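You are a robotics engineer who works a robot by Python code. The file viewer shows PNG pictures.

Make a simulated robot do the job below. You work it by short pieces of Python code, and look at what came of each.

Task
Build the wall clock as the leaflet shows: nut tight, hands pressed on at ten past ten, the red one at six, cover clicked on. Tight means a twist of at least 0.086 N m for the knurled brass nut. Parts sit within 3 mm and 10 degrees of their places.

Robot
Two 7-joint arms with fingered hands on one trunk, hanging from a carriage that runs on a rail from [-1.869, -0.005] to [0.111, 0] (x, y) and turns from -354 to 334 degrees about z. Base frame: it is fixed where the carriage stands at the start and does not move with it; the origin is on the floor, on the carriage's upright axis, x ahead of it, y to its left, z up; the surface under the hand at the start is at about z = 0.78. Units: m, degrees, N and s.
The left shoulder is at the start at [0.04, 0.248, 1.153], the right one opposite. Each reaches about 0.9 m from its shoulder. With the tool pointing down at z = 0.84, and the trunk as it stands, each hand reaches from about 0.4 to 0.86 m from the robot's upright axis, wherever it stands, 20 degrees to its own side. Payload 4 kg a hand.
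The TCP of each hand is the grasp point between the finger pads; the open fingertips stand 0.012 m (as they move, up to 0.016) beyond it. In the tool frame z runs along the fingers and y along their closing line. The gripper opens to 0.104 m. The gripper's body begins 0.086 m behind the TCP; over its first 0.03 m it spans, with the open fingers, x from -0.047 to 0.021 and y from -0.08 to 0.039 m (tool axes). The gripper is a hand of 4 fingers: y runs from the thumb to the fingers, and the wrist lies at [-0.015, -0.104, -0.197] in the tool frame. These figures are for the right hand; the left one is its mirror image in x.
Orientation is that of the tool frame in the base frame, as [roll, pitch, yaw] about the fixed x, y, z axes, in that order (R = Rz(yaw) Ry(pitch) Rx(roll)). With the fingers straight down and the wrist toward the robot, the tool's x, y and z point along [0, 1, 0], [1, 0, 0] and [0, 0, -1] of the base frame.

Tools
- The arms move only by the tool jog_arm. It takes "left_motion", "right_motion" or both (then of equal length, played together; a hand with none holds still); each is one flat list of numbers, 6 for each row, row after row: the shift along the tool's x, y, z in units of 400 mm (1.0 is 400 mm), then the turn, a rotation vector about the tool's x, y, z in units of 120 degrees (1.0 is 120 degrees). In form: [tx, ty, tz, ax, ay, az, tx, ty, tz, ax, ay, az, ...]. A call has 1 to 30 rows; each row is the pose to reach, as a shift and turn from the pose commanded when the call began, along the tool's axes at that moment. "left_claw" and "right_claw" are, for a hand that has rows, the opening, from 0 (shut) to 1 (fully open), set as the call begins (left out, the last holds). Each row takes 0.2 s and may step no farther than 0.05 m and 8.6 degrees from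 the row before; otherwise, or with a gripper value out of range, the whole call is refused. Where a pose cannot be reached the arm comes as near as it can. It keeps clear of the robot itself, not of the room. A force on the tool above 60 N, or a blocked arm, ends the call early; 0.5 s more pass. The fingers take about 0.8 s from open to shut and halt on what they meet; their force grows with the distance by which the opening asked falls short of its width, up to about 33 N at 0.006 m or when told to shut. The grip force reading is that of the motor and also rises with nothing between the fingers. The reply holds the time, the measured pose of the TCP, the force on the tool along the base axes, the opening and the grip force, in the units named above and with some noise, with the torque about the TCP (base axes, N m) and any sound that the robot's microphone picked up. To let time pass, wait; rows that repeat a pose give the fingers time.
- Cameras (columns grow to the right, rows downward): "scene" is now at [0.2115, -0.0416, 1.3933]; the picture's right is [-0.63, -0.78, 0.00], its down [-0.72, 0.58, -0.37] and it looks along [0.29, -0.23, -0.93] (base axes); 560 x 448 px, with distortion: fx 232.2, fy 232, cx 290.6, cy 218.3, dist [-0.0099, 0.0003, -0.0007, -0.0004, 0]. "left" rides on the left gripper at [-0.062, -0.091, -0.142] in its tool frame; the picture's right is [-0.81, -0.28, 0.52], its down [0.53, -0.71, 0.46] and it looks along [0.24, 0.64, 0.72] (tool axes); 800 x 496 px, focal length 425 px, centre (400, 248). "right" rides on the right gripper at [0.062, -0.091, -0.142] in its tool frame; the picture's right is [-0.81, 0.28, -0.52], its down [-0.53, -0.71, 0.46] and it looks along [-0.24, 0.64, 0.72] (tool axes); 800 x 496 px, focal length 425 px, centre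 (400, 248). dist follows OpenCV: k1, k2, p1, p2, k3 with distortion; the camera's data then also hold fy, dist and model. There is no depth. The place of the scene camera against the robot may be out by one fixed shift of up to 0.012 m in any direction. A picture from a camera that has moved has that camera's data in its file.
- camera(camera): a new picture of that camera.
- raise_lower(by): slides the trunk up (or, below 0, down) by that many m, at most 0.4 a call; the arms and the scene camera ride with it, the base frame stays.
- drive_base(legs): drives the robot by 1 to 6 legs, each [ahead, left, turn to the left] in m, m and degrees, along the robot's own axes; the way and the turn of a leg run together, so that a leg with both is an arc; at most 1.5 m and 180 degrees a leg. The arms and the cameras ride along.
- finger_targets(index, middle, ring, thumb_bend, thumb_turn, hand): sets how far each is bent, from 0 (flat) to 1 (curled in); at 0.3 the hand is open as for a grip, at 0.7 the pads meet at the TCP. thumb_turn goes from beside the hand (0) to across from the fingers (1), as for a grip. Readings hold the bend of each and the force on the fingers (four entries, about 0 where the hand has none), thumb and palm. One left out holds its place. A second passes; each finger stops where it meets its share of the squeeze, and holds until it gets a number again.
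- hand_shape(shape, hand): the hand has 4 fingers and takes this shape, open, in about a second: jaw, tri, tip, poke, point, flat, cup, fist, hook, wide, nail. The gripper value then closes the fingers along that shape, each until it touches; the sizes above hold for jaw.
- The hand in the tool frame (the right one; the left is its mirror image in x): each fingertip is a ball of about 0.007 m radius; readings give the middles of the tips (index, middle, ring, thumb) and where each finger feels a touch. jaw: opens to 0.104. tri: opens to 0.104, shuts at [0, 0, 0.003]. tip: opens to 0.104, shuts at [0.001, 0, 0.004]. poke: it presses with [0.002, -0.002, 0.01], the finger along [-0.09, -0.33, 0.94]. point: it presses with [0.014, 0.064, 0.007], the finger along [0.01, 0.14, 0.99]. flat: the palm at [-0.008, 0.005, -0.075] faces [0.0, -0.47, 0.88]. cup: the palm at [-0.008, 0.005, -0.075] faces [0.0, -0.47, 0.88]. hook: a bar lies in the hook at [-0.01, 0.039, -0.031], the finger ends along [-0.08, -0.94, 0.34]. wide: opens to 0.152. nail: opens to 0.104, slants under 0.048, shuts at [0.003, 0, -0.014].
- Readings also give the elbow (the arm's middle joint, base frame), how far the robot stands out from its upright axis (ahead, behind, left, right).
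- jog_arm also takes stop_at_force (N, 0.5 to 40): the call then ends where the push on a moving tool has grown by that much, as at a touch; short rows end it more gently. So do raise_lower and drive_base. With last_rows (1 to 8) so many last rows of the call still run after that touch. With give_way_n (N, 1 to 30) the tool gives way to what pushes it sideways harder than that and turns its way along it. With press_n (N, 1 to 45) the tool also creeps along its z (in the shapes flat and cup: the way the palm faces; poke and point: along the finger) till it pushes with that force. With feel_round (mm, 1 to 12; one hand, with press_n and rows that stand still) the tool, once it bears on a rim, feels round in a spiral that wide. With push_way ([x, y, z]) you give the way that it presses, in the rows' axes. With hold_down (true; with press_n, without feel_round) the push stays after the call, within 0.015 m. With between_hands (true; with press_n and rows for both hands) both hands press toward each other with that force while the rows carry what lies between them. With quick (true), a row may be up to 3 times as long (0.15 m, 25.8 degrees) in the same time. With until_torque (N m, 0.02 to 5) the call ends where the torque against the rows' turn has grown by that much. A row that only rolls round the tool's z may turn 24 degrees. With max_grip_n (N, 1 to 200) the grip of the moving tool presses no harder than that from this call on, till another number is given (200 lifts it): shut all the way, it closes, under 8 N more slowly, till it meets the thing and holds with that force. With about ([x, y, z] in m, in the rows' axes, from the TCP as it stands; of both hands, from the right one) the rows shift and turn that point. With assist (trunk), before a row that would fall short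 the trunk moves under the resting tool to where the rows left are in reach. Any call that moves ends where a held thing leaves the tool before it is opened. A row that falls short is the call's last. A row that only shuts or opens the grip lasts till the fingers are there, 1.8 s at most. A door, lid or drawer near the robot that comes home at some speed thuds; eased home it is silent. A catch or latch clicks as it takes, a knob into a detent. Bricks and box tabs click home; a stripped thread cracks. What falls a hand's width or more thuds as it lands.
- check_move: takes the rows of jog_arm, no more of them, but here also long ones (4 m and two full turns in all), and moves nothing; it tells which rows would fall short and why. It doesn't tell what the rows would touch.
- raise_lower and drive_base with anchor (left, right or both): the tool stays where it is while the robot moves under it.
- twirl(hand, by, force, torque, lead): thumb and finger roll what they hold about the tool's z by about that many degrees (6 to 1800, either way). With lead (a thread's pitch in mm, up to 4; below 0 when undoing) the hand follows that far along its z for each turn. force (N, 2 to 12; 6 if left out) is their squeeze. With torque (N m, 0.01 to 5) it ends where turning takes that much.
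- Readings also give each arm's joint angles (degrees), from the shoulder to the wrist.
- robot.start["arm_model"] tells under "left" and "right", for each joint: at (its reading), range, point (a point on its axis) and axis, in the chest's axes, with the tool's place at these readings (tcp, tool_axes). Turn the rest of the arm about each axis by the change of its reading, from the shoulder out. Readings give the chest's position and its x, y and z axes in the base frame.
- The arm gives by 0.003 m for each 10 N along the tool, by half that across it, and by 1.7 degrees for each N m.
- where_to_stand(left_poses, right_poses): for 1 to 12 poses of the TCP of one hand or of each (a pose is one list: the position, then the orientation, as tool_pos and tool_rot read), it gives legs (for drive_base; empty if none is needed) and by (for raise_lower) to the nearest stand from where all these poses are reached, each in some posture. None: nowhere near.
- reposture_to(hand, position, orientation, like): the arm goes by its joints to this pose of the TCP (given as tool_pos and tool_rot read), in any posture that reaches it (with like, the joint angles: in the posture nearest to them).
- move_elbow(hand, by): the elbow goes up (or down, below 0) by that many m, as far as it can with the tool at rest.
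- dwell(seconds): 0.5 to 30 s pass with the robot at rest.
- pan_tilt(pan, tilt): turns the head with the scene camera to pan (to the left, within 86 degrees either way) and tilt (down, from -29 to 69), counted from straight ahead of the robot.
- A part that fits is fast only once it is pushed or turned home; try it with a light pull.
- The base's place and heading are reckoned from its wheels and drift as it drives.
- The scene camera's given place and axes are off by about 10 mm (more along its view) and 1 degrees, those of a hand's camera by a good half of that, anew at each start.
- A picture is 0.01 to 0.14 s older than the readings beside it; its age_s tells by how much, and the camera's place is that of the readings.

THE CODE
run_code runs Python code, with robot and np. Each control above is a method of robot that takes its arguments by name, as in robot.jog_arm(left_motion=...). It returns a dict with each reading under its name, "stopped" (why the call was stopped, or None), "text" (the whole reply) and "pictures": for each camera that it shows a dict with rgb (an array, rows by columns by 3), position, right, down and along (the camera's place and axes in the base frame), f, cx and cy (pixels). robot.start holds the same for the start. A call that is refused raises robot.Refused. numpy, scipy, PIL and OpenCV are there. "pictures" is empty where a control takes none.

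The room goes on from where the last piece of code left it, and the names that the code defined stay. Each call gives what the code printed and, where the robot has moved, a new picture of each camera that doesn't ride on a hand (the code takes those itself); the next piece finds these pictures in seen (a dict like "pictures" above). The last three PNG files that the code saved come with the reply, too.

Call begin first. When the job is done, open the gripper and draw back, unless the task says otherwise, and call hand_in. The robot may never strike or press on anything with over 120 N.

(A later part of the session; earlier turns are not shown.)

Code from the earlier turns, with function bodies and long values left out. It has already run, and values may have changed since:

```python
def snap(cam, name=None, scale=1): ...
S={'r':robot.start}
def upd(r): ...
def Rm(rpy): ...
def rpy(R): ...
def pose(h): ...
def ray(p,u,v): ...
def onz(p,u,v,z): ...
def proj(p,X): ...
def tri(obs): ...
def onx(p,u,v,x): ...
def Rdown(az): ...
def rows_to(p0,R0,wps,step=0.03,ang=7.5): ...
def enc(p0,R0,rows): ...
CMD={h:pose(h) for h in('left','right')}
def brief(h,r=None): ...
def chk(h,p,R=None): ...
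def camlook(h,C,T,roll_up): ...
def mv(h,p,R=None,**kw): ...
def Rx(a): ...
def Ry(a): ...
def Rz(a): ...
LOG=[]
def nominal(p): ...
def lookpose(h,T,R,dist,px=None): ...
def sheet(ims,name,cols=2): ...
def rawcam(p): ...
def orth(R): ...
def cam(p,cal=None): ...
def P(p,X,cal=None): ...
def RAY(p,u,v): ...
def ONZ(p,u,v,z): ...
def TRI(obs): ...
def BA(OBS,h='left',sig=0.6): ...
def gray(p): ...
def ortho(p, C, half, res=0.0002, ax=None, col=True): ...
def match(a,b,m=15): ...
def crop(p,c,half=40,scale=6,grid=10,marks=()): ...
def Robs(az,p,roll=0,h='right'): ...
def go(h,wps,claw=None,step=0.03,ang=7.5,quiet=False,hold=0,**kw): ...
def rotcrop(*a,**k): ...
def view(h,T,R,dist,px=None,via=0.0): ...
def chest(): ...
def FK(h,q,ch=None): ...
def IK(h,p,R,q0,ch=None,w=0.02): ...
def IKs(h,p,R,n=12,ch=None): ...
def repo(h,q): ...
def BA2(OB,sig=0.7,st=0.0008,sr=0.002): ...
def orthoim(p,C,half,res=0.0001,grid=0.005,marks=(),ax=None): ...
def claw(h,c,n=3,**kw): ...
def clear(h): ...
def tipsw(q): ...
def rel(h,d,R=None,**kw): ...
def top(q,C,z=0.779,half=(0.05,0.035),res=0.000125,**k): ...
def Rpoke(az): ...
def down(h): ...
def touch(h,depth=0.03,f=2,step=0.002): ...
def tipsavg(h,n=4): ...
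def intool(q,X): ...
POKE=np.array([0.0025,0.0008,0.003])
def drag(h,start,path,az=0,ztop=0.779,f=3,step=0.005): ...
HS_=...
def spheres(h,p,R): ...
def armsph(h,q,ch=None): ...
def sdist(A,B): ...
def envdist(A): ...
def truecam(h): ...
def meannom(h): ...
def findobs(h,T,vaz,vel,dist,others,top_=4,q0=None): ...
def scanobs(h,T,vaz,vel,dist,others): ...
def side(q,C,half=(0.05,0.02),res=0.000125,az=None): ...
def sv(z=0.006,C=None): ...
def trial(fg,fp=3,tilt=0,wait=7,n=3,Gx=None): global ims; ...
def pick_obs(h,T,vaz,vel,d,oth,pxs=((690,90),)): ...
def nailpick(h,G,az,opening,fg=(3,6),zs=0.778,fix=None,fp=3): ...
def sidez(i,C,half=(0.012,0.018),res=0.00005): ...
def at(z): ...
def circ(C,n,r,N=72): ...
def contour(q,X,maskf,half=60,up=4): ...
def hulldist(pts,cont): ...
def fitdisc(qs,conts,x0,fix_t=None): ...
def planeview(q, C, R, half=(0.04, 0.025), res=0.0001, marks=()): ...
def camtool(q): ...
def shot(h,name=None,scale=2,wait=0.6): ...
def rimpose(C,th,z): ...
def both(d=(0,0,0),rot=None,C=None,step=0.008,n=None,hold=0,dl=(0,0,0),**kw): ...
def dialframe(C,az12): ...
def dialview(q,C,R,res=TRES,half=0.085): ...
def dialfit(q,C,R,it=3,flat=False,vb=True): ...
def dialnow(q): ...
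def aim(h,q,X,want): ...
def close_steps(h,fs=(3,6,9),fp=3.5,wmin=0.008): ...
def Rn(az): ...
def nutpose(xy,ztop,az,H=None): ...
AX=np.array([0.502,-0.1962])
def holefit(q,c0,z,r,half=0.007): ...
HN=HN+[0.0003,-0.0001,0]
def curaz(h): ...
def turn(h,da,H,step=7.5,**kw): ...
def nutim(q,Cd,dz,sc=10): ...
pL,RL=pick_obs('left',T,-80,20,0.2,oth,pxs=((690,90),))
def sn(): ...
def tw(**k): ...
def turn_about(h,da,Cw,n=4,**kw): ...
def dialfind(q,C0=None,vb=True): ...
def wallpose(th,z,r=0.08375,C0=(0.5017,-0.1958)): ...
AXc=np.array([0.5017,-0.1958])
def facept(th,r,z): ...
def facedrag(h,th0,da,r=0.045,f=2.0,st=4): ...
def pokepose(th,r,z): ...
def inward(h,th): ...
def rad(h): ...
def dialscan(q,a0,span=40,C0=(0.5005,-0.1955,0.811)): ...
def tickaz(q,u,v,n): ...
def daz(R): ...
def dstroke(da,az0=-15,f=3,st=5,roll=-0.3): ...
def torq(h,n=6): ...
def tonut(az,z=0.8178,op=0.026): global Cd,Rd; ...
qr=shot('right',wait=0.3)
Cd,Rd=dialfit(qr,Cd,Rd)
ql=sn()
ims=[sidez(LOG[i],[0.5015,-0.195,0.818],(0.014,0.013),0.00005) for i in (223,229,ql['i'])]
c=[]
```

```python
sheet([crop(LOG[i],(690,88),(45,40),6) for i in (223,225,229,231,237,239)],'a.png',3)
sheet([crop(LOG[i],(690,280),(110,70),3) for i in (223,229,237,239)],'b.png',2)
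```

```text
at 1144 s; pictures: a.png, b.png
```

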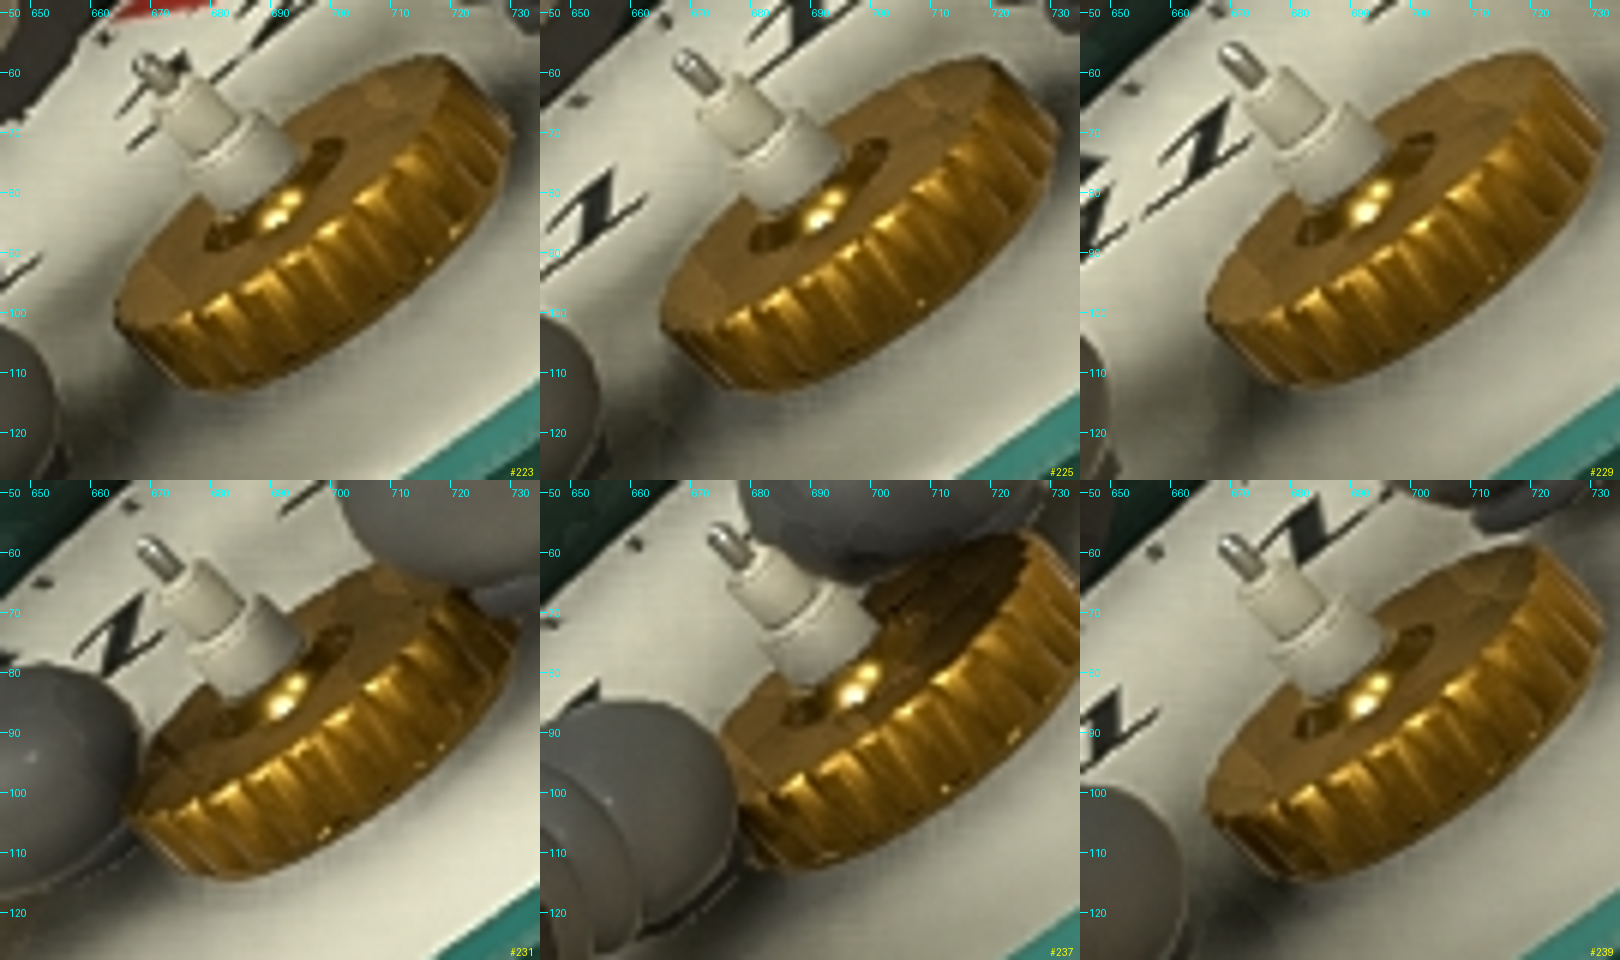

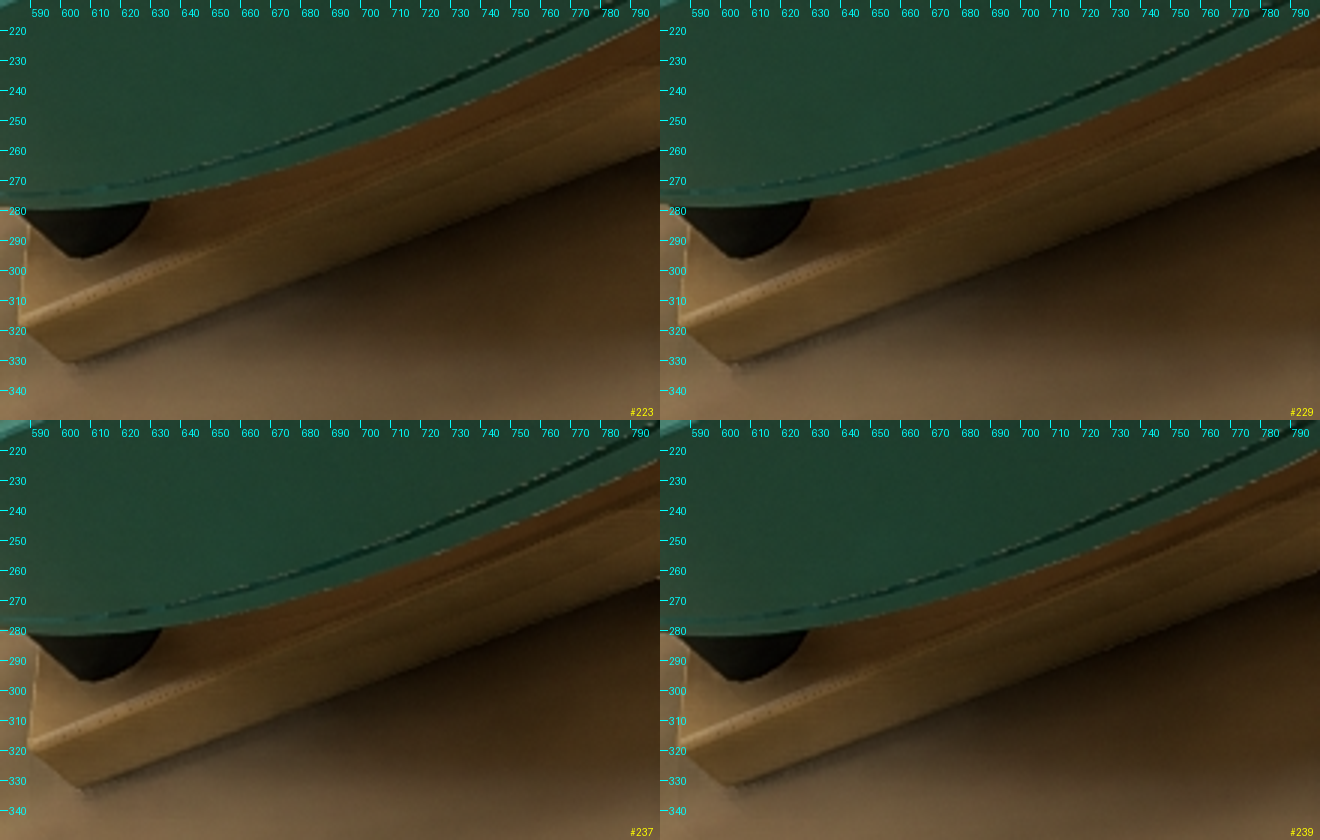

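```python
PS=np.array([[0.002,0.001,0.003,0.007],[0.004,0.009,-0.018,0.009],[0.006,0.02,-0.043,0.010],[0.008,0.03,-0.075,0.016],[0.006,-0.003,-0.042,0.008],[0.008,-0.025,-0.038,0.009],[0.004,-0.042,-0.06,0.013],[0,-0.04,-0.09,0.024],[-0.012,0.03,-0.045,0.012],[-0.03,0.03,-0.05,0.012],[-0.012,0.008,-0.04,0.009],[-0.028,0.006,-0.048,0.009]])
PS=np.r_[PS,HS_[10:]]
def psph(h,p,R):
    s=PS.copy()
    if h=='left':s[:,0]*=-1
    return np.c_[p+s[:,:3]@R.T,s[:,3]]
def rimdist(A):
    r_=np.hypot(A[:,0]-AXc[0],A[:,1]-AXc[1]);return np.min(np.hypot(np.maximum(0,np.abs(r_-0.08375)-0.00125),np.maximum(0,A[:,2]-0.8355))-A[:,3])
PKL=POKE*[-1,1,1]
ARs=np.concatenate([spheres('right',*nutpose(AX,0.8175,az)) for az in (35,20,5,-10)]+[armsph('right',S['r']['right_joint angles'])])
res=[]
for th in range(50,131,10):
  for azo in (-90,-60,-30,0,30,60,90):
    for tilt in (-45,-30,-15,0,15,30,45):
      for lean in (0,10,20,30,40):
        R=Rdown(th+180+azo)@Rx(-lean)@Ry(tilt)
        for r_ in (0.066,0.071):
          p=facept(th,r_,0.818)-R@PKL;A=psph('left',p,R)
          d1=sdist(A,ARs);d2=rimdist(A)
          res.append((min(d1,2.5*d2),d1,d2,th,azo,tilt,lean,r_,p,R))
res.sort(key=lambda x:-x[0]);q0=np.array(S['r']['left_joint angles'])
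for x in res[:14]:
    qq,e=IK('left',x[8],x[9],q0,w=0.3);print('%.3f %.3f'%x[1:3],x[3:8],qq.round(0),round(e,1),'%.3f'%sdist(armsph('left',qq),ARs),(x[9]@[0.09,-0.33,0.94]).round(2))
```

```text
0.017 0.009 (100, 30, 0, 20, 0.066) [ 23.  32. -59. 130.   4. -63.  39.] 0.0 0.112 [ 0.08  0.05 -1.  ]
0.017 0.009 (110, 30, -15, 10, 0.066) [ 36.  36. -67. 128.  20. -64.  58.] 0.0 0.110 [-0.23 -0.01 -0.97]
0.022 0.007 (100, 30, -15, 20, 0.066) [ 24.  38. -56. 127.  23. -48.  38.] 0.0 0.140 [-0.11 -0.11 -0.99]
0.028 0.007 (110, 30, -15, 20, 0.066) [ 19.  34. -57. 130.   6. -57.  50.] 0.0 0.127 [-0.09 -0.13 -0.99]
0.017 0.007 (90, 30, -15, 20, 0.066) [ 28.  39. -55. 122.  43. -43.  20.] 0.0 0.152 [-0.13 -0.09 -0.99]
0.020 0.006 (120, 0, -15, 20, 0.066) [ 25.  38. -56. 126.  36. -45.  25.] 0.0 0.140 [-0.13 -0.09 -0.99]
0.017 0.006 (130, 0, -15, 20, 0.066) [ 22.  35. -58. 129.  17. -51.  41.] 0.0 0.127 [-0.11 -0.11 -0.99]
0.017 0.006 (90, 30, 15, 30, 0.066) [ 12.  31. -56. 130. -13. -51.  28.] 0.0 0.127 [ 0.36  0.03 -0.93]
0.015 0.007 (120, 30, -15, 20, 0.066) [ 11.  26. -56. 132.  -9. -65.  54.] 0.0 0.114 [-0.07 -0.14 -0.99]
0.015 0.006 (80, 30, 15, 30, 0.066) [ 16.  35. -54. 127.   4. -41.  18.] 0.0 0.139 [ 0.36 -0.03 -0.93]
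0.016 0.006 (80, 30, 0, 30, 0.066) [ 20.  38. -51. 123.  35. -35.   6.] 0.0 0.158 [ 0.15 -0.14 -0.98]
0.022 0.006 (90, 30, 0, 30, 0.066) [ 17.  37. -53. 128.  11. -41.  27.] 0.0 0.147 [ 0.17 -0.11 -0.98]
0.024 0.006 (100, 30, 0, 30, 0.066) [ 12.  33. -55. 130.  -7. -50.  39.] 0.0 0.135 [ 0.19 -0.08 -0.98]
0.015 0.006 (110, 0, -15, 20, 0.066) [ 29.  39. -55. 120.  57. -43.   5.] 0.0 0.151 [-0.14 -0.06 -0.99]
at 1144 s; pictures: none, as the robot has not moved
```

```python
turn('right',30-curaz('right'),HN,quiet=True)
RB=Rdown(100+180+30)@Rx(-20)@Ry(-15);pB=facept(100,0.0645,0.818)-RB@PKL
ub=np.array([np.cos(np.radians(100)),np.sin(np.radians(100)),0])
ARn=np.concatenate([spheres('right',*CMD['right']),armsph('right',S['r']['right_joint angles'])])
p0,R0=CMD['left']
path=[(p0+[0,0.03,0.04],R0),(pB+0.06*ub+[0,0,0.045],RB),(pB+[0,0,0.033],RB),(pB+[0,0,0.008],RB)]
print([('%.3f'%sdist(psph('left',*w),ARn),'%.3f'%rimdist(psph('left',*w))) for w in rows_to(p0,R0,path,0.015,7.5)])
rel('left',[0,0.03,0.04],quiet=True)
upd(robot.hand_shape(shape='poke',hand='left'))
go('left',path[1:3],step=0.015)
ql=shot('left','a.png');qr=shot('right','b.png')
```

```text
[('0.064', '0.056'), ('0.072', '0.064'), ('0.081', '0.073'), ('0.090', '0.082'), ('0.082', '0.073'), ('0.075', '0.065'), ('0.071', '0.058'), ('0.070', '0.052'), ('0.071', '0.047'), ('0.072', '0.044'), ('0.075', '0.041'), ('0.079', '0.040'), ('0.082', '0.041'), ('0.070', '0.030'), ('0.058', '0.020'), ('0.046', '0.014'), ('0.034', '0.012'), ('0.022', '0.017'), ('0.019', '0.011'), ('0.020', '0.011')]
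left t 1151.0 pos [0.4915, -0.1287, 0.8524] rot [159.5, 14.2, 35.1] F [-0.7, -0.1, 0.7] T [0.01, -0.04, 0.0] w 0.0003 ff 0.0 stopped: None
at 1152 s; pictures: scene, a.png, b.png
```

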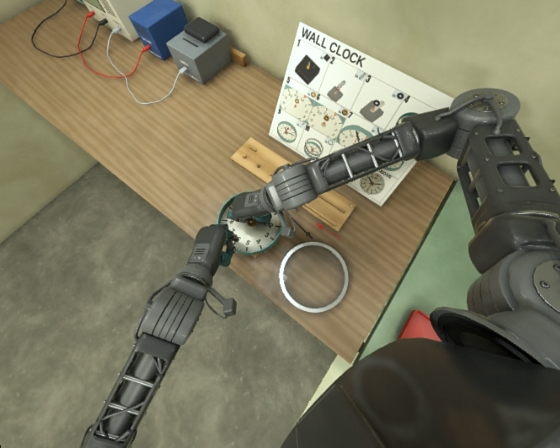

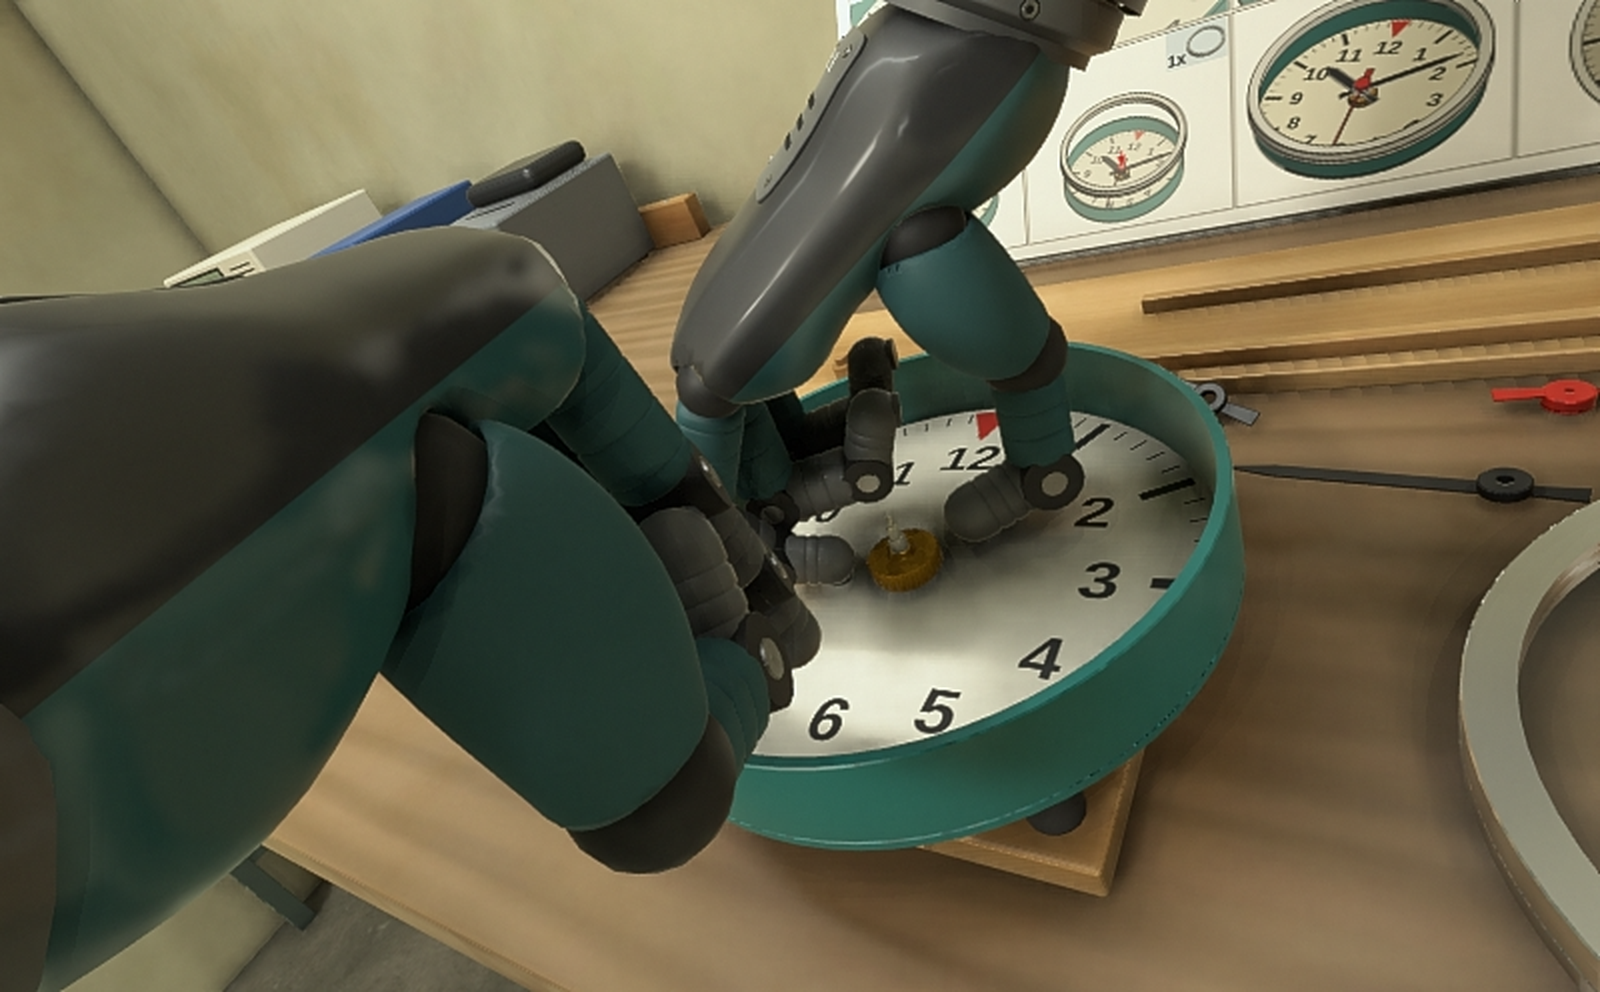

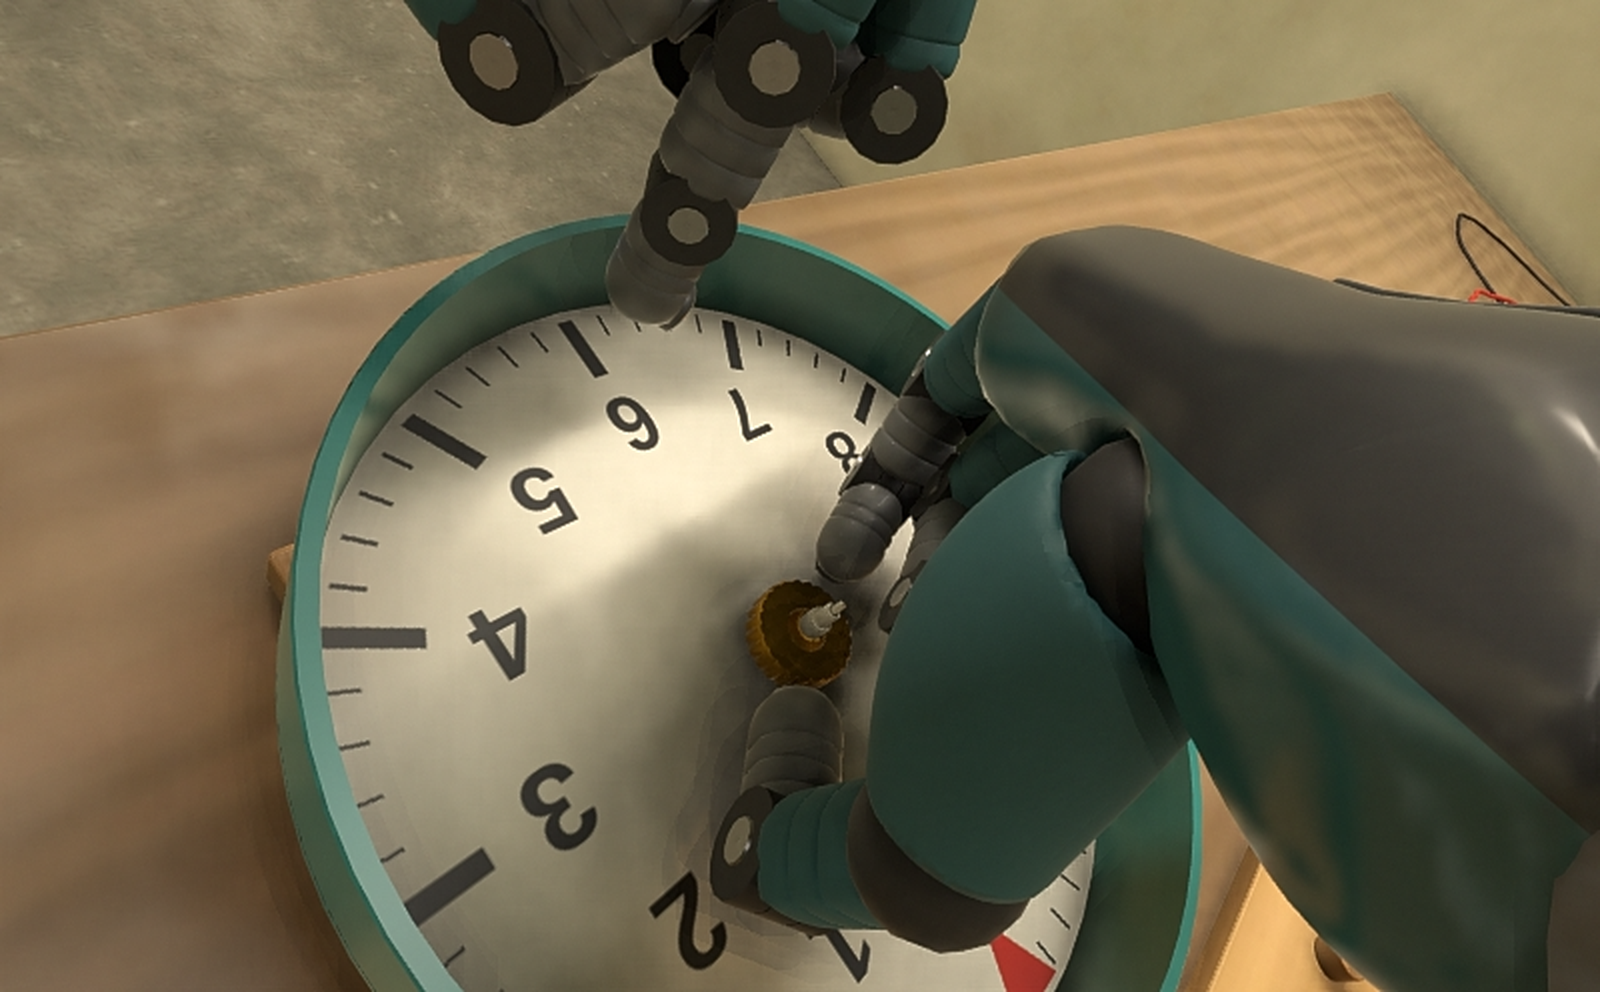

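```python
mv('left',pB+[0,0,0.006],RB,step=0.006,stop_at_force=4,quiet=True)
touch('left',0.012,f=2.5,step=0.0015)
r=go('left',[CMD['left']],hold=4,press_n=5,push_way=down('left'),hold_down=True);print(r['left_finger forces'])
q=shot('right',wait=0.3);Cd,Rd=dialfit(q,Cd,Rd)
X=Cd+[0,0,0.0068];e=intool(q,X)-[0.0025,-0.0007,-0.0096];d=q['tR']@e;print('corr',d*1000)
rel('right',d,step=0.003,quiet=True,hold=1)
for f in (4,12): r=go('right',[CMD['right']],claw=0.0,hold=5,max_grip_n=f);print(r['right_finger forces'])
print('grip',torq('right',4))
ims=[]
def nv():
    global Cd,Rd
    q=shot('right',wait=0.1);Cd,Rd=dialfit(q,Cd,Rd);ims.append(crop(q,(400,320),(36,36),7));return q
nv()
for k in range(3):
    r=turn('right',-10,HN,step=2.5,hold=0);print(torq('right',3),r['left_contact_force'])
    nv()
sheet(ims,'a.png',2)
```

```text
!! ["stopped in row 8 (left hand): the force on the tool changed by as much as was asked; the commanded pose now lies on the row's line, as far along as the tool got"]
left t 1155.9 pos [0.4939, -0.1287, 0.8201] rot [159.4, 14.1, 35.1] F [-0.4, 0.3, 2.9] T [0.05, 0.01, 0.0] w 0.0003 ff 0.0 stopped: True
left t 1157.2 pos [0.4942, -0.1282, 0.8199] rot [159.4, 14.1, 35.1] F [0.2, 0.4, 4.2] T [0.09, -0.01, -0.02] w 0.0003 ff 0.2 stopped: None
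[0.1, 0.1, 0.0, 0.1, 0.0, 0.1]
dial [ 0.5017 -0.1968  0.8111] 12 at az -88.8 normal [-0.25  0.55] n 5 rms 0.04
corr [ 0.2618 -0.8389 -0.5589]
right t 1161.9 pos [0.507, -0.1957, 0.8084] rot [178.4, -0.2, 120.4] F [6.0, 1.5, 5.3] T [0.03, 0.02, -0.01] w 0.0087 ff 4.4 stopped: None
[0.0, 0.0, 0.0, 0.1, 1.0, 0.1]
right t 1163.2 pos [0.5064, -0.1977, 0.811] rot [178.5, 0.0, 120.4] F [3.4, 1.2, 5.0] T [-0.04, 0.02, 0.01] w 0.0086 ff 5.2 stopped: None
[0.0, 0.0, 0.1, 0.0, 3.3, 0.0]
grip (array([ 0.02 ,  0.038, -0.012]), array([3.97, 1.5 , 4.31]))
dial [ 0.5008 -0.1955  0.811 ] 12 at az -88.3 normal [-0.29  0.37] n 5 rms 0.03
right t 1166.9 pos [0.5059, -0.1967, 0.811] rot [178.3, 0.1, 110.3] F [3.1, 2.0, 4.4] T [-0.03, 0.02, 0.0] w 0.0087 ff 5.0 stopped: None
(array([ 0.   ,  0.007, -0.03 ]), array([3.99, 1.69, 4.58])) [-0.4, 0.6, 4.9]
dial [ 0.5019 -0.1954  0.8107] 12 at az -88.4 normal [-0.37  0.37] n 6 rms 0.08
right t 1170.1 pos [0.5052, -0.197, 0.8092] rot [178.4, -0.1, 100.4] F [3.9, 2.8, 5.1] T [-0.01, 0.03, 0.05] w 0.0087 ff 5.0 stopped: None
(array([ 0.007,  0.02 , -0.037]), array([3.57, 0.22, 4.73])) [0.2, -0.2, 4.9]
dial [ 0.5005 -0.1962  0.8104] 12 at az -88.3 normal [-0.29  0.23] n 5 rms 0.05
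right t 1173.3 pos [0.5042, -0.1992, 0.8099] rot [178.4, 0.3, 90.4] F [2.0, 1.6, 6.2] T [0.04, 0.03, 0.01] w 0.0092 ff 4.9 stopped: None
(array([0.003, 0.013, 0.   ]), array([ 2.07, -0.2 ,  5.5 ])) [0.2, 0.2, 4.6]
dial [ 0.5006 -0.1974  0.8103] 12 at az -88.2 normal [-0.36  0.39] n 6 rms 0.11
at 1175 s; pictures: scene, a.png
```

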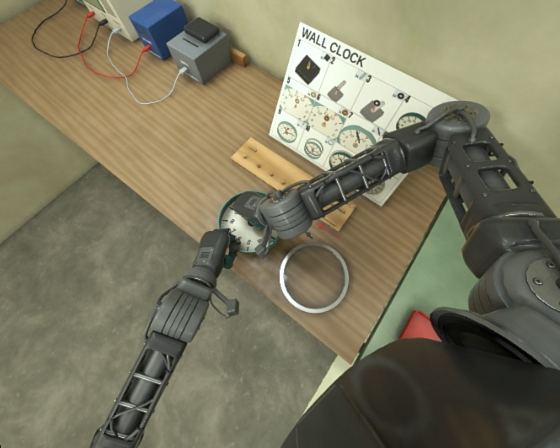

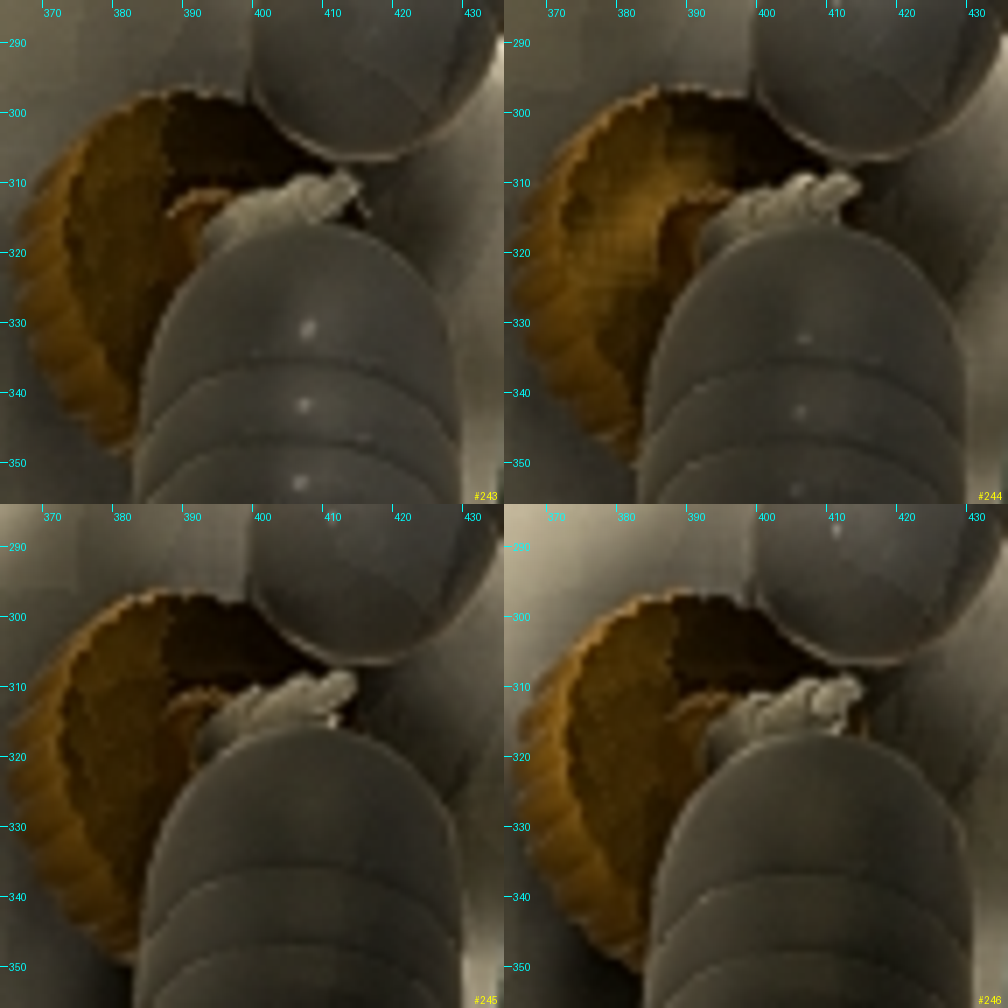

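```python
claw('right',0.026/0.104,n=4,max_grip_n=10)
turn('right',30-curaz('right'),HN,quiet=True)
def nutgrip(fs=(3,7,12),fp=3):
    global Cd,Rd
    q=shot('right',wait=0.3);Cd,Rd=dialfit(q,Cd,Rd)
    X=Cd+[0,0,0.0068];e=intool(q,X)-[0.0025,-0.0007,-0.0096];d=q['tR']@e;print('corr',d*1000)
    rel('right',d,step=0.003,quiet=True)
    r=go('right',[CMD['right']],hold=5,press_n=fp,push_way=down('right'))
    q=shot('right',wait=0.2);Cd,Rd=dialfit(q,Cd,Rd);print('nut in tool',intool(q,Cd+[0,0,0.0068]))
    for f in fs:
        r=go('right',[CMD['right']],claw=0.0,hold=5,max_grip_n=f,press_n=fp,push_way=down('right'));print(r['right_finger forces'])
        if r['right_grip_width']<0.012: return False
    return True
ims=[]
print(nutgrip());nv()
print('grip',torq('right',4))
sheet(ims,'a.png',1)
```

```text
dial [ 0.5    -0.1954  0.8106] 12 at az -87.5 normal [-0.25  0.54] n 5 rms 0.03
corr [-0.3716 -0.0658 -0.3446]
right t 1183.1 pos [0.5029, -0.1975, 0.8048] rot [178.6, 0.0, 120.3] F [-0.7, -0.4, 2.1] T [-0.02, 0.02, 0.0] w 0.0266 ff 0.0 stopped: None
dial [ 0.5029 -0.1963  0.8101] 12 at az -85.8 normal [-0.26  0.31] n 5 rms 0.04
nut in tool [ 0.0027  0.0003 -0.013 ]
right t 1186.6 pos [0.5029, -0.1972, 0.805] rot [178.7, -0.1, 120.3] F [-0.4, 0.8, 1.9] T [-0.05, 0.02, 0.01] w 0.0143 ff 3.0 stopped: None
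[2.1, 0.0, 0.0, 0.1, 0.1, 0.1]
right t 1188.5 pos [0.5041, -0.1982, 0.804] rot [178.6, 0.0, 120.1] F [0.7, -3.5, 5.0] T [-0.05, -0.07, -0.02] w 0.0101 ff 7.4 stopped: None
[0.0, 0.1, 0.1, 0.1, 0.0, 0.0]
False
dial [ 0.5021 -0.1949  0.8107] 12 at az -84.8 normal [-0.35  0.33] n 7 rms 0.12
grip (array([ 0.018, -0.017, -0.045]), array([2.42, 0.06, 2.84]))
at 1193 s; pictures: scene, a.png
```

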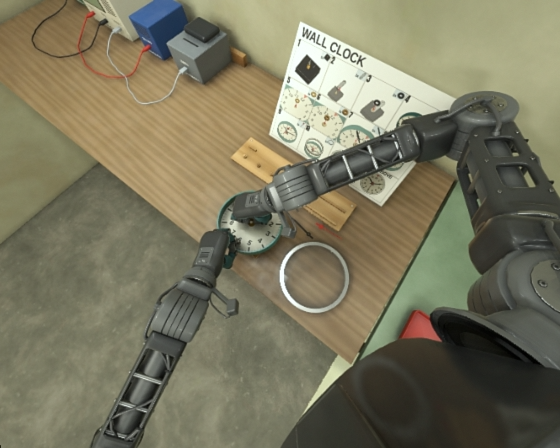

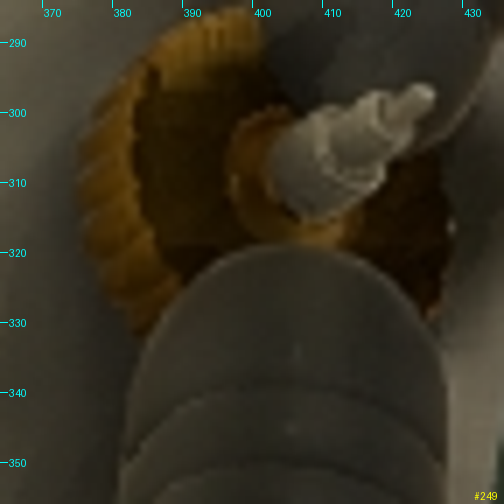

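```python
claw('right',0.026/0.104,n=3,max_grip_n=10)
rel('right',[0,0,0.004],quiet=True)
CMD['left']=pose('left')
rel('left',[0,0,0.034],step=0.008)
go('left',[(pB+0.06*ub+[0,0,0.045],RB),(pL+[0,0.03,0.04],RL),(pL,RL)],step=0.015,quiet=True)
ims=[];nv();sheet(ims,'b.png',1)
ims=[];sn();sheet(ims,'a.png',1)
brief('right')
```

```text
left t 1200.5 pos [0.4926, -0.1265, 0.852] rot [159.7, 14.2, 35.1] F [-0.2, 0.5, -0.1] T [0.0, -0.01, -0.01] w 0.0003 ff 0.1 stopped: None
dial [ 0.502  -0.1977  0.8106] 12 at az -81.4 normal [-0.21  0.09] n 6 rms 0.08
right t 1205.3 pos [0.5024, -0.197, 0.8078] rot [178.7, 0.0, 120.2] F [0.0, 0.5, -0.9] T [0.04, -0.02, -0.02] w 0.0272 ff 0.0 stopped: None
at 1205 s; pictures: scene, b.png, a.png
```

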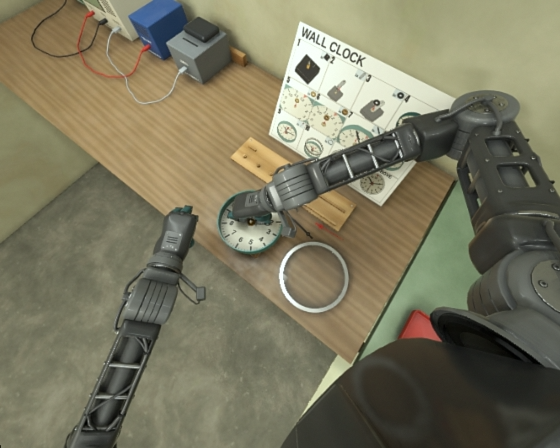

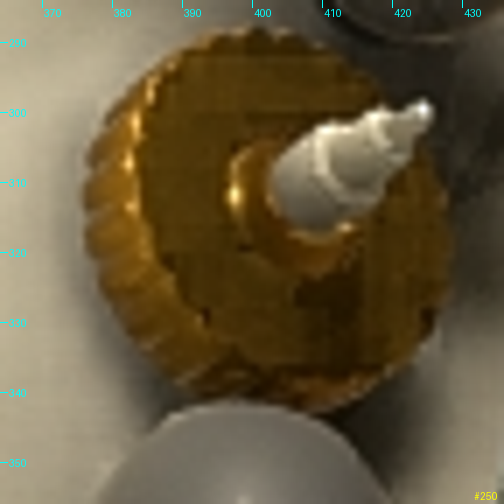

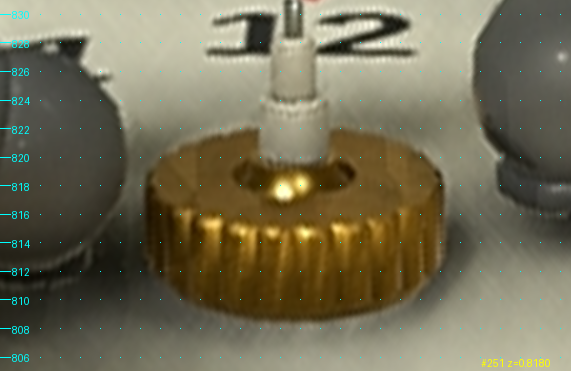

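```python
q=LOG[250];print(intool(q,Cd+[0,0,0.0068]))
e=intool(q,Cd+[0,0,0.0068])-[0.0025,-0.0007,-0.011];d=q['tR']@e;print(d*1000)
rel('right',d,quiet=True,hold=1)
for f in (4,10): r=go('right',[CMD['right']],claw=0.0,hold=5,max_grip_n=f);print(r['right_finger forces'])
ims=[];nv();L=[];ims0=ims;ims=L;sn();ims=ims0
if min(r['right_finger forces'][0],r['right_finger forces'][4])>5:
  for k in range(3):
    r=turn('right',-10,HN,step=2.5,hold=0);print(r['right_finger forces'],torq('right',2))
    nv();ims=L;sn();ims=ims0
sheet(ims,'a.png',2);sheet(L,'b.png',2)
```

```text
[ 0.0021  0.0009 -0.0097]
[ 1.5737  0.4845 -1.2379]
right t 1207.7 pos [0.5058, -0.1987, 0.8064] rot [178.7, 0.0, 120.2] F [-0.5, -0.7, 0.9] T [0.0, 0.0, 0.0] w 0.017 ff 4.5 stopped: None
[3.2, 0.0, 0.0, 0.0, 3.2, 0.0]
right t 1209.0 pos [0.5052, -0.1985, 0.8066] rot [178.6, 0.0, 120.5] F [0.1, -1.1, 3.1] T [0.01, 0.01, 0.04] w 0.0141 ff 10.3 stopped: None
[9.9, 0.1, 0.0, 0.1, 10.8, 0.1]
dial [ 0.5026 -0.1966  0.8096] 12 at az -81.6 normal [-0.2   0.06] n 6 rms 0.07
right t 1211.2 pos [0.5048, -0.1983, 0.8067] rot [178.4, -0.1, 110.3] F [1.3, -0.6, 2.3] T [0.01, 0.02, 0.08] w 0.014 ff 10.6 stopped: None
[10.7, 0.1, 0.0, 0.0, 10.2, 0.0] (array([ 0.02 , -0.005,  0.065]), array([ 0.11, -0.9 ,  2.68]))
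dial [ 0.5021 -0.1952  0.811 ] 12 at az -84.0 normal [-0.28  0.09] n 6 rms 0.06
right t 1214.4 pos [0.5031, -0.1994, 0.8077] rot [178.6, -0.3, 100.5] F [0.2, -1.5, 2.5] T [0.05, 0.01, 0.12] w 0.0141 ff 9.2 stopped: None
[10.3, 0.0, 0.1, 0.1, 11.5, 0.0] (array([0.01 , 0.005, 0.075]), array([ 0.18, -2.1 ,  2.53]))
dial [ 0.5009 -0.1961  0.8107] 12 at az -87.3 normal [-0.21  0.23] n 6 rms 0.06
right t 1217.7 pos [0.5018, -0.2007, 0.8082] rot [178.8, -0.3, 90.4] F [-1.9, -3.7, 4.6] T [0.07, 0.0, 0.07] w 0.0143 ff 9.8 stopped: None
[8.7, 0.1, 0.0, 0.1, 11.9, 0.1] (array([ 0.03, -0.01,  0.09]), array([-1.58, -3.02,  3.26]))
dial [ 0.5017 -0.196   0.8095] 12 at az -90.0 normal [-0.21  0.11] n 7 rms 0.08
at 1220 s; pictures: scene, a.png, b.png
```

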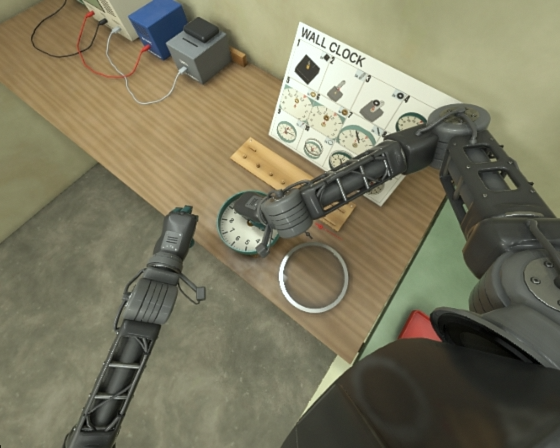

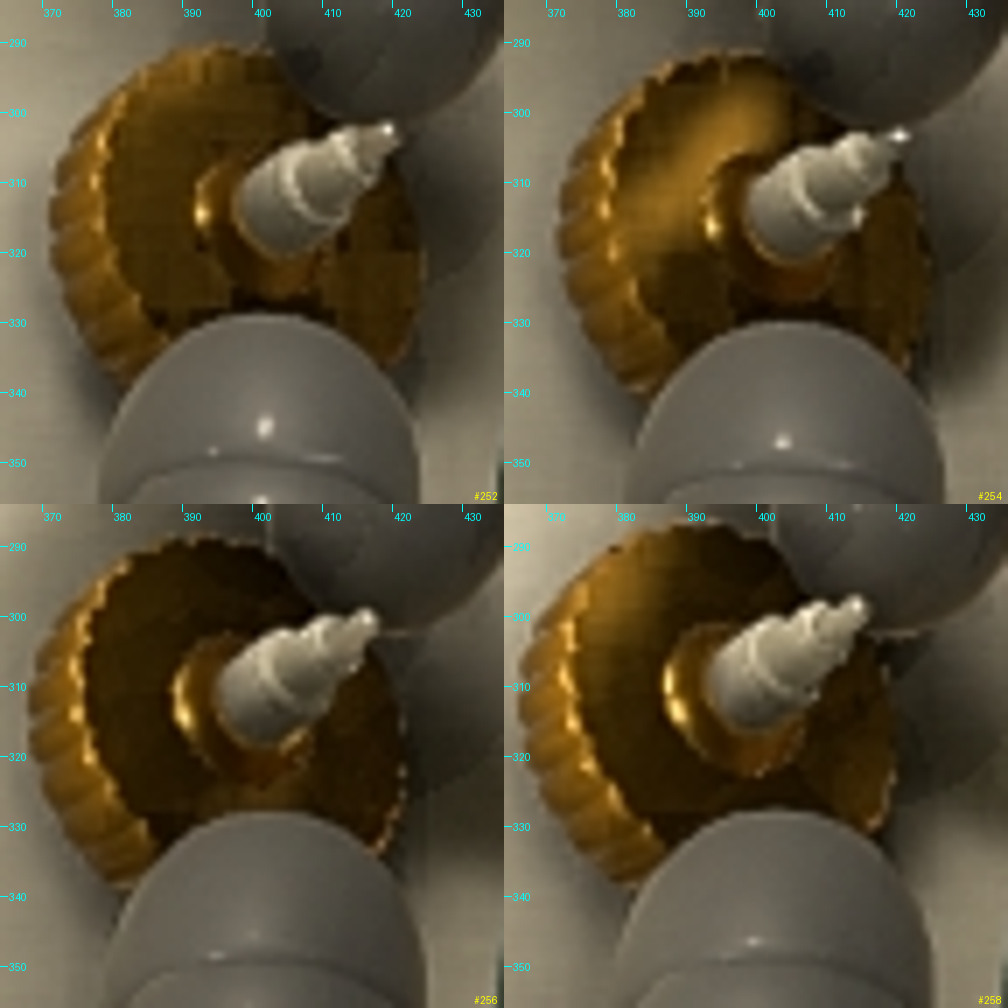

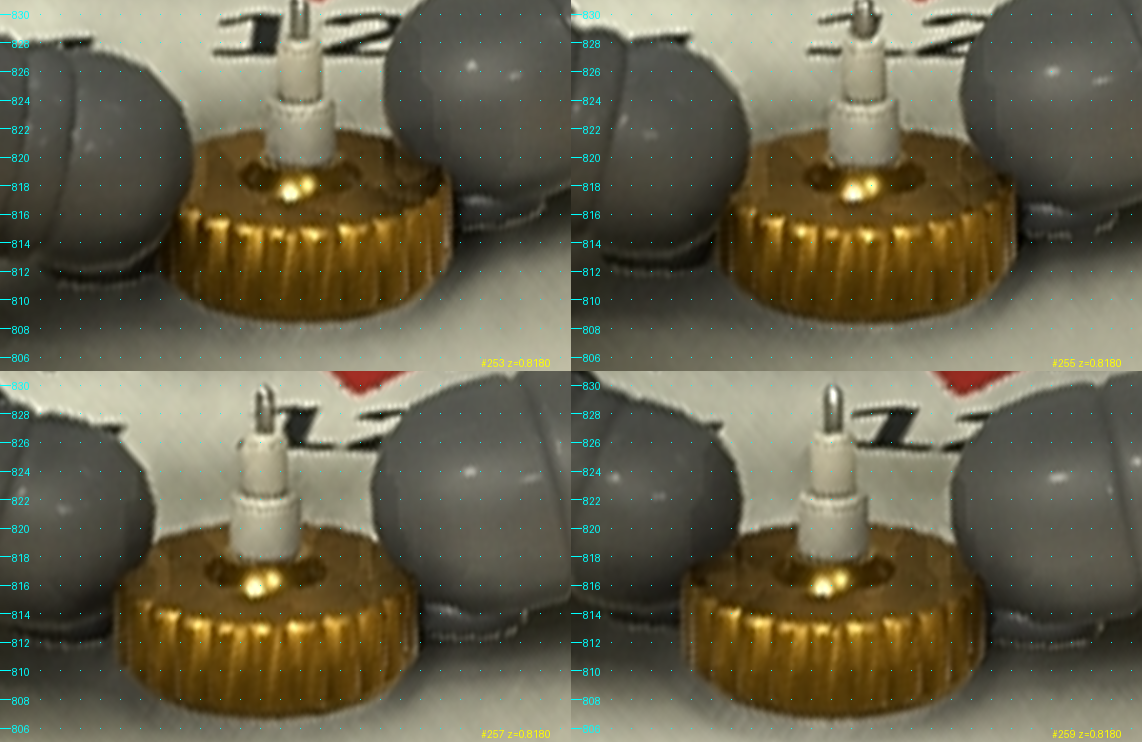

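```python
claw('right',0.026/0.104,n=3,max_grip_n=10)
ims=[];nv()
turn('right',40-curaz('right'),HN,quiet=True)
def centre_nut(tgt=(0.0018,-0.0007,-0.011)):
    global Cd,Rd
    for k in range(2):
        q=shot('right',wait=0.3);Cd,Rd=dialfit(q,Cd,Rd)
        e=intool(q,Cd+[0,0,0.0068])-tgt;d=q['tR']@e;print('corr',d*1000)
        if np.linalg.norm(d)<0.0006:break
        rel('right',d,step=0.003,quiet=True,hold=1)
centre_nut()
nv();sheet(ims,'a.png',2);brief('right')
```

```text
dial [ 0.5016 -0.1964  0.81  ] 12 at az -91.0 normal [-0.15  0.19] n 6 rms 0.07
dial [ 0.5014 -0.1961  0.8098] 12 at az -90.8 normal [-0.22  0.42] n 6 rms 0.03
corr [-0.7127  1.8211  0.5567]
dial [ 0.5024 -0.1967  0.8109] 12 at az -90.8 normal [-0.25  0.34] n 6 rms 0.04
corr [0.7137 0.072  0.5696]
dial [ 0.5016 -0.1945  0.8109] 12 at az -90.6 normal [-0.27  0.3 ] n 6 rms 0.04
right t 1226.8 pos [0.5031, -0.196, 0.8075] rot [178.9, 0.0, 130.2] F [-0.5, 0.1, -0.1] T [-0.03, 0.01, 0.02] w 0.025 ff 0.0 stopped: None
at 1227 s; pictures: scene, a.png
```

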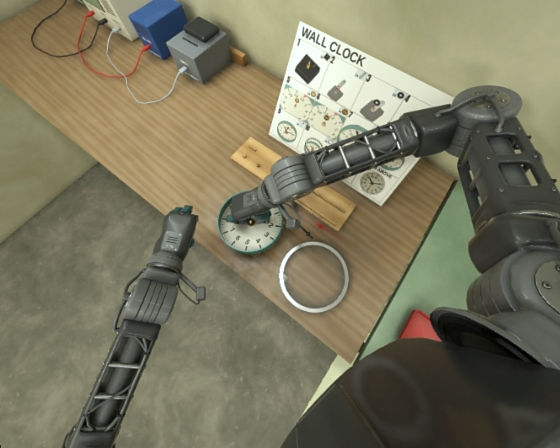

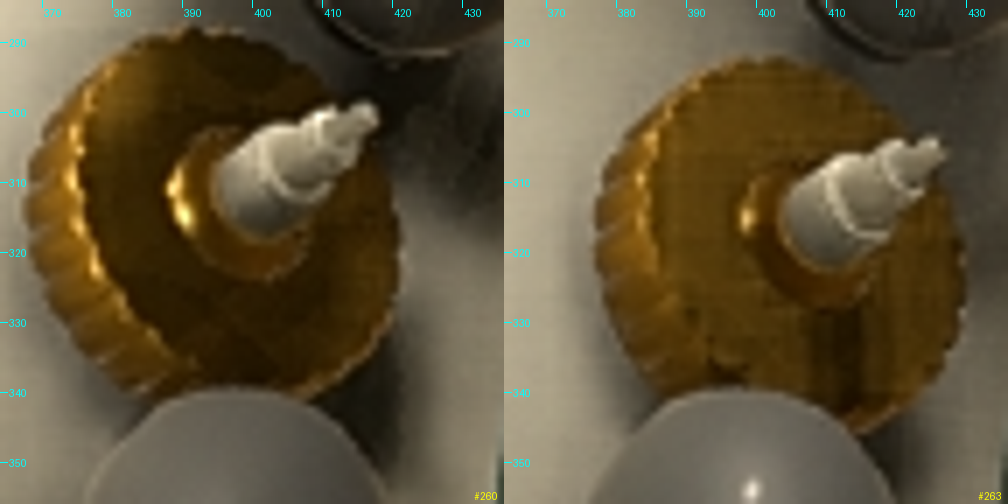

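```python
def stroke(da,fg=12,nread=1):
    global Cd,Rd
    for f in (4,fg): r=go('right',[CMD['right']],claw=0.0,hold=4,max_grip_n=f,quiet=True)
    print(r['right_finger forces'],r['right_grip_width'],r['right_contact_force'])
    if min(r['right_finger forces'][0],r['right_finger forces'][4])<5: 
        claw('right',0.026/0.104,n=3,max_grip_n=10);print('bad grip');return
    q0=shot('right',wait=0)
    H=np.array([0.0022,-0.0007,-0.011])
    r=turn('right',da,H,step=8,hold=0);print(r['right_finger forces'])
    q1=shot('right',wait=0);print(S['r']['right_ft_torque'],S['r']['t'])
    for k in range(nread):
        r=go('right',[CMD['right']],quiet=True);print(r['right_ft_torque'],r['t'])
    claw('right',0.026/0.104,n=3,max_grip_n=10)
    q2=shot('right',wait=0.2);Cd,Rd=dialfit(q2,Cd,Rd)
    sheet([crop(q,(400,318),(36,36),7) for q in (q0,q1)],'a.png',2)
stroke(-24,nread=2)
```

```text
[11.5, 0.1, 0.1, 0.0, 11.4, 0.0] 0.0138 [1.4, -1.2, 1.9]
right t 1230.6 pos [0.5036, -0.1946, 0.8084] rot [178.7, -0.2, 106.6] F [-2.1, -0.5, 2.7] T [0.0, 0.01, 0.12] w 0.0135 ff 11.9 stopped: None
[13.5, 0.0, 0.1, 0.0, 15.1, 0.0]
[0.0, 0.01, 0.12] 1230.6
[-0.02, 0.01, 0.18] 1231.2
[0.0, -0.02, 0.16] 1231.5
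dial [ 0.5006 -0.1952  0.8111] 12 at az -94.1 normal [-0.29  0.13] n 6 rms 0.09
at 1233 s; pictures: scene, a.png
```

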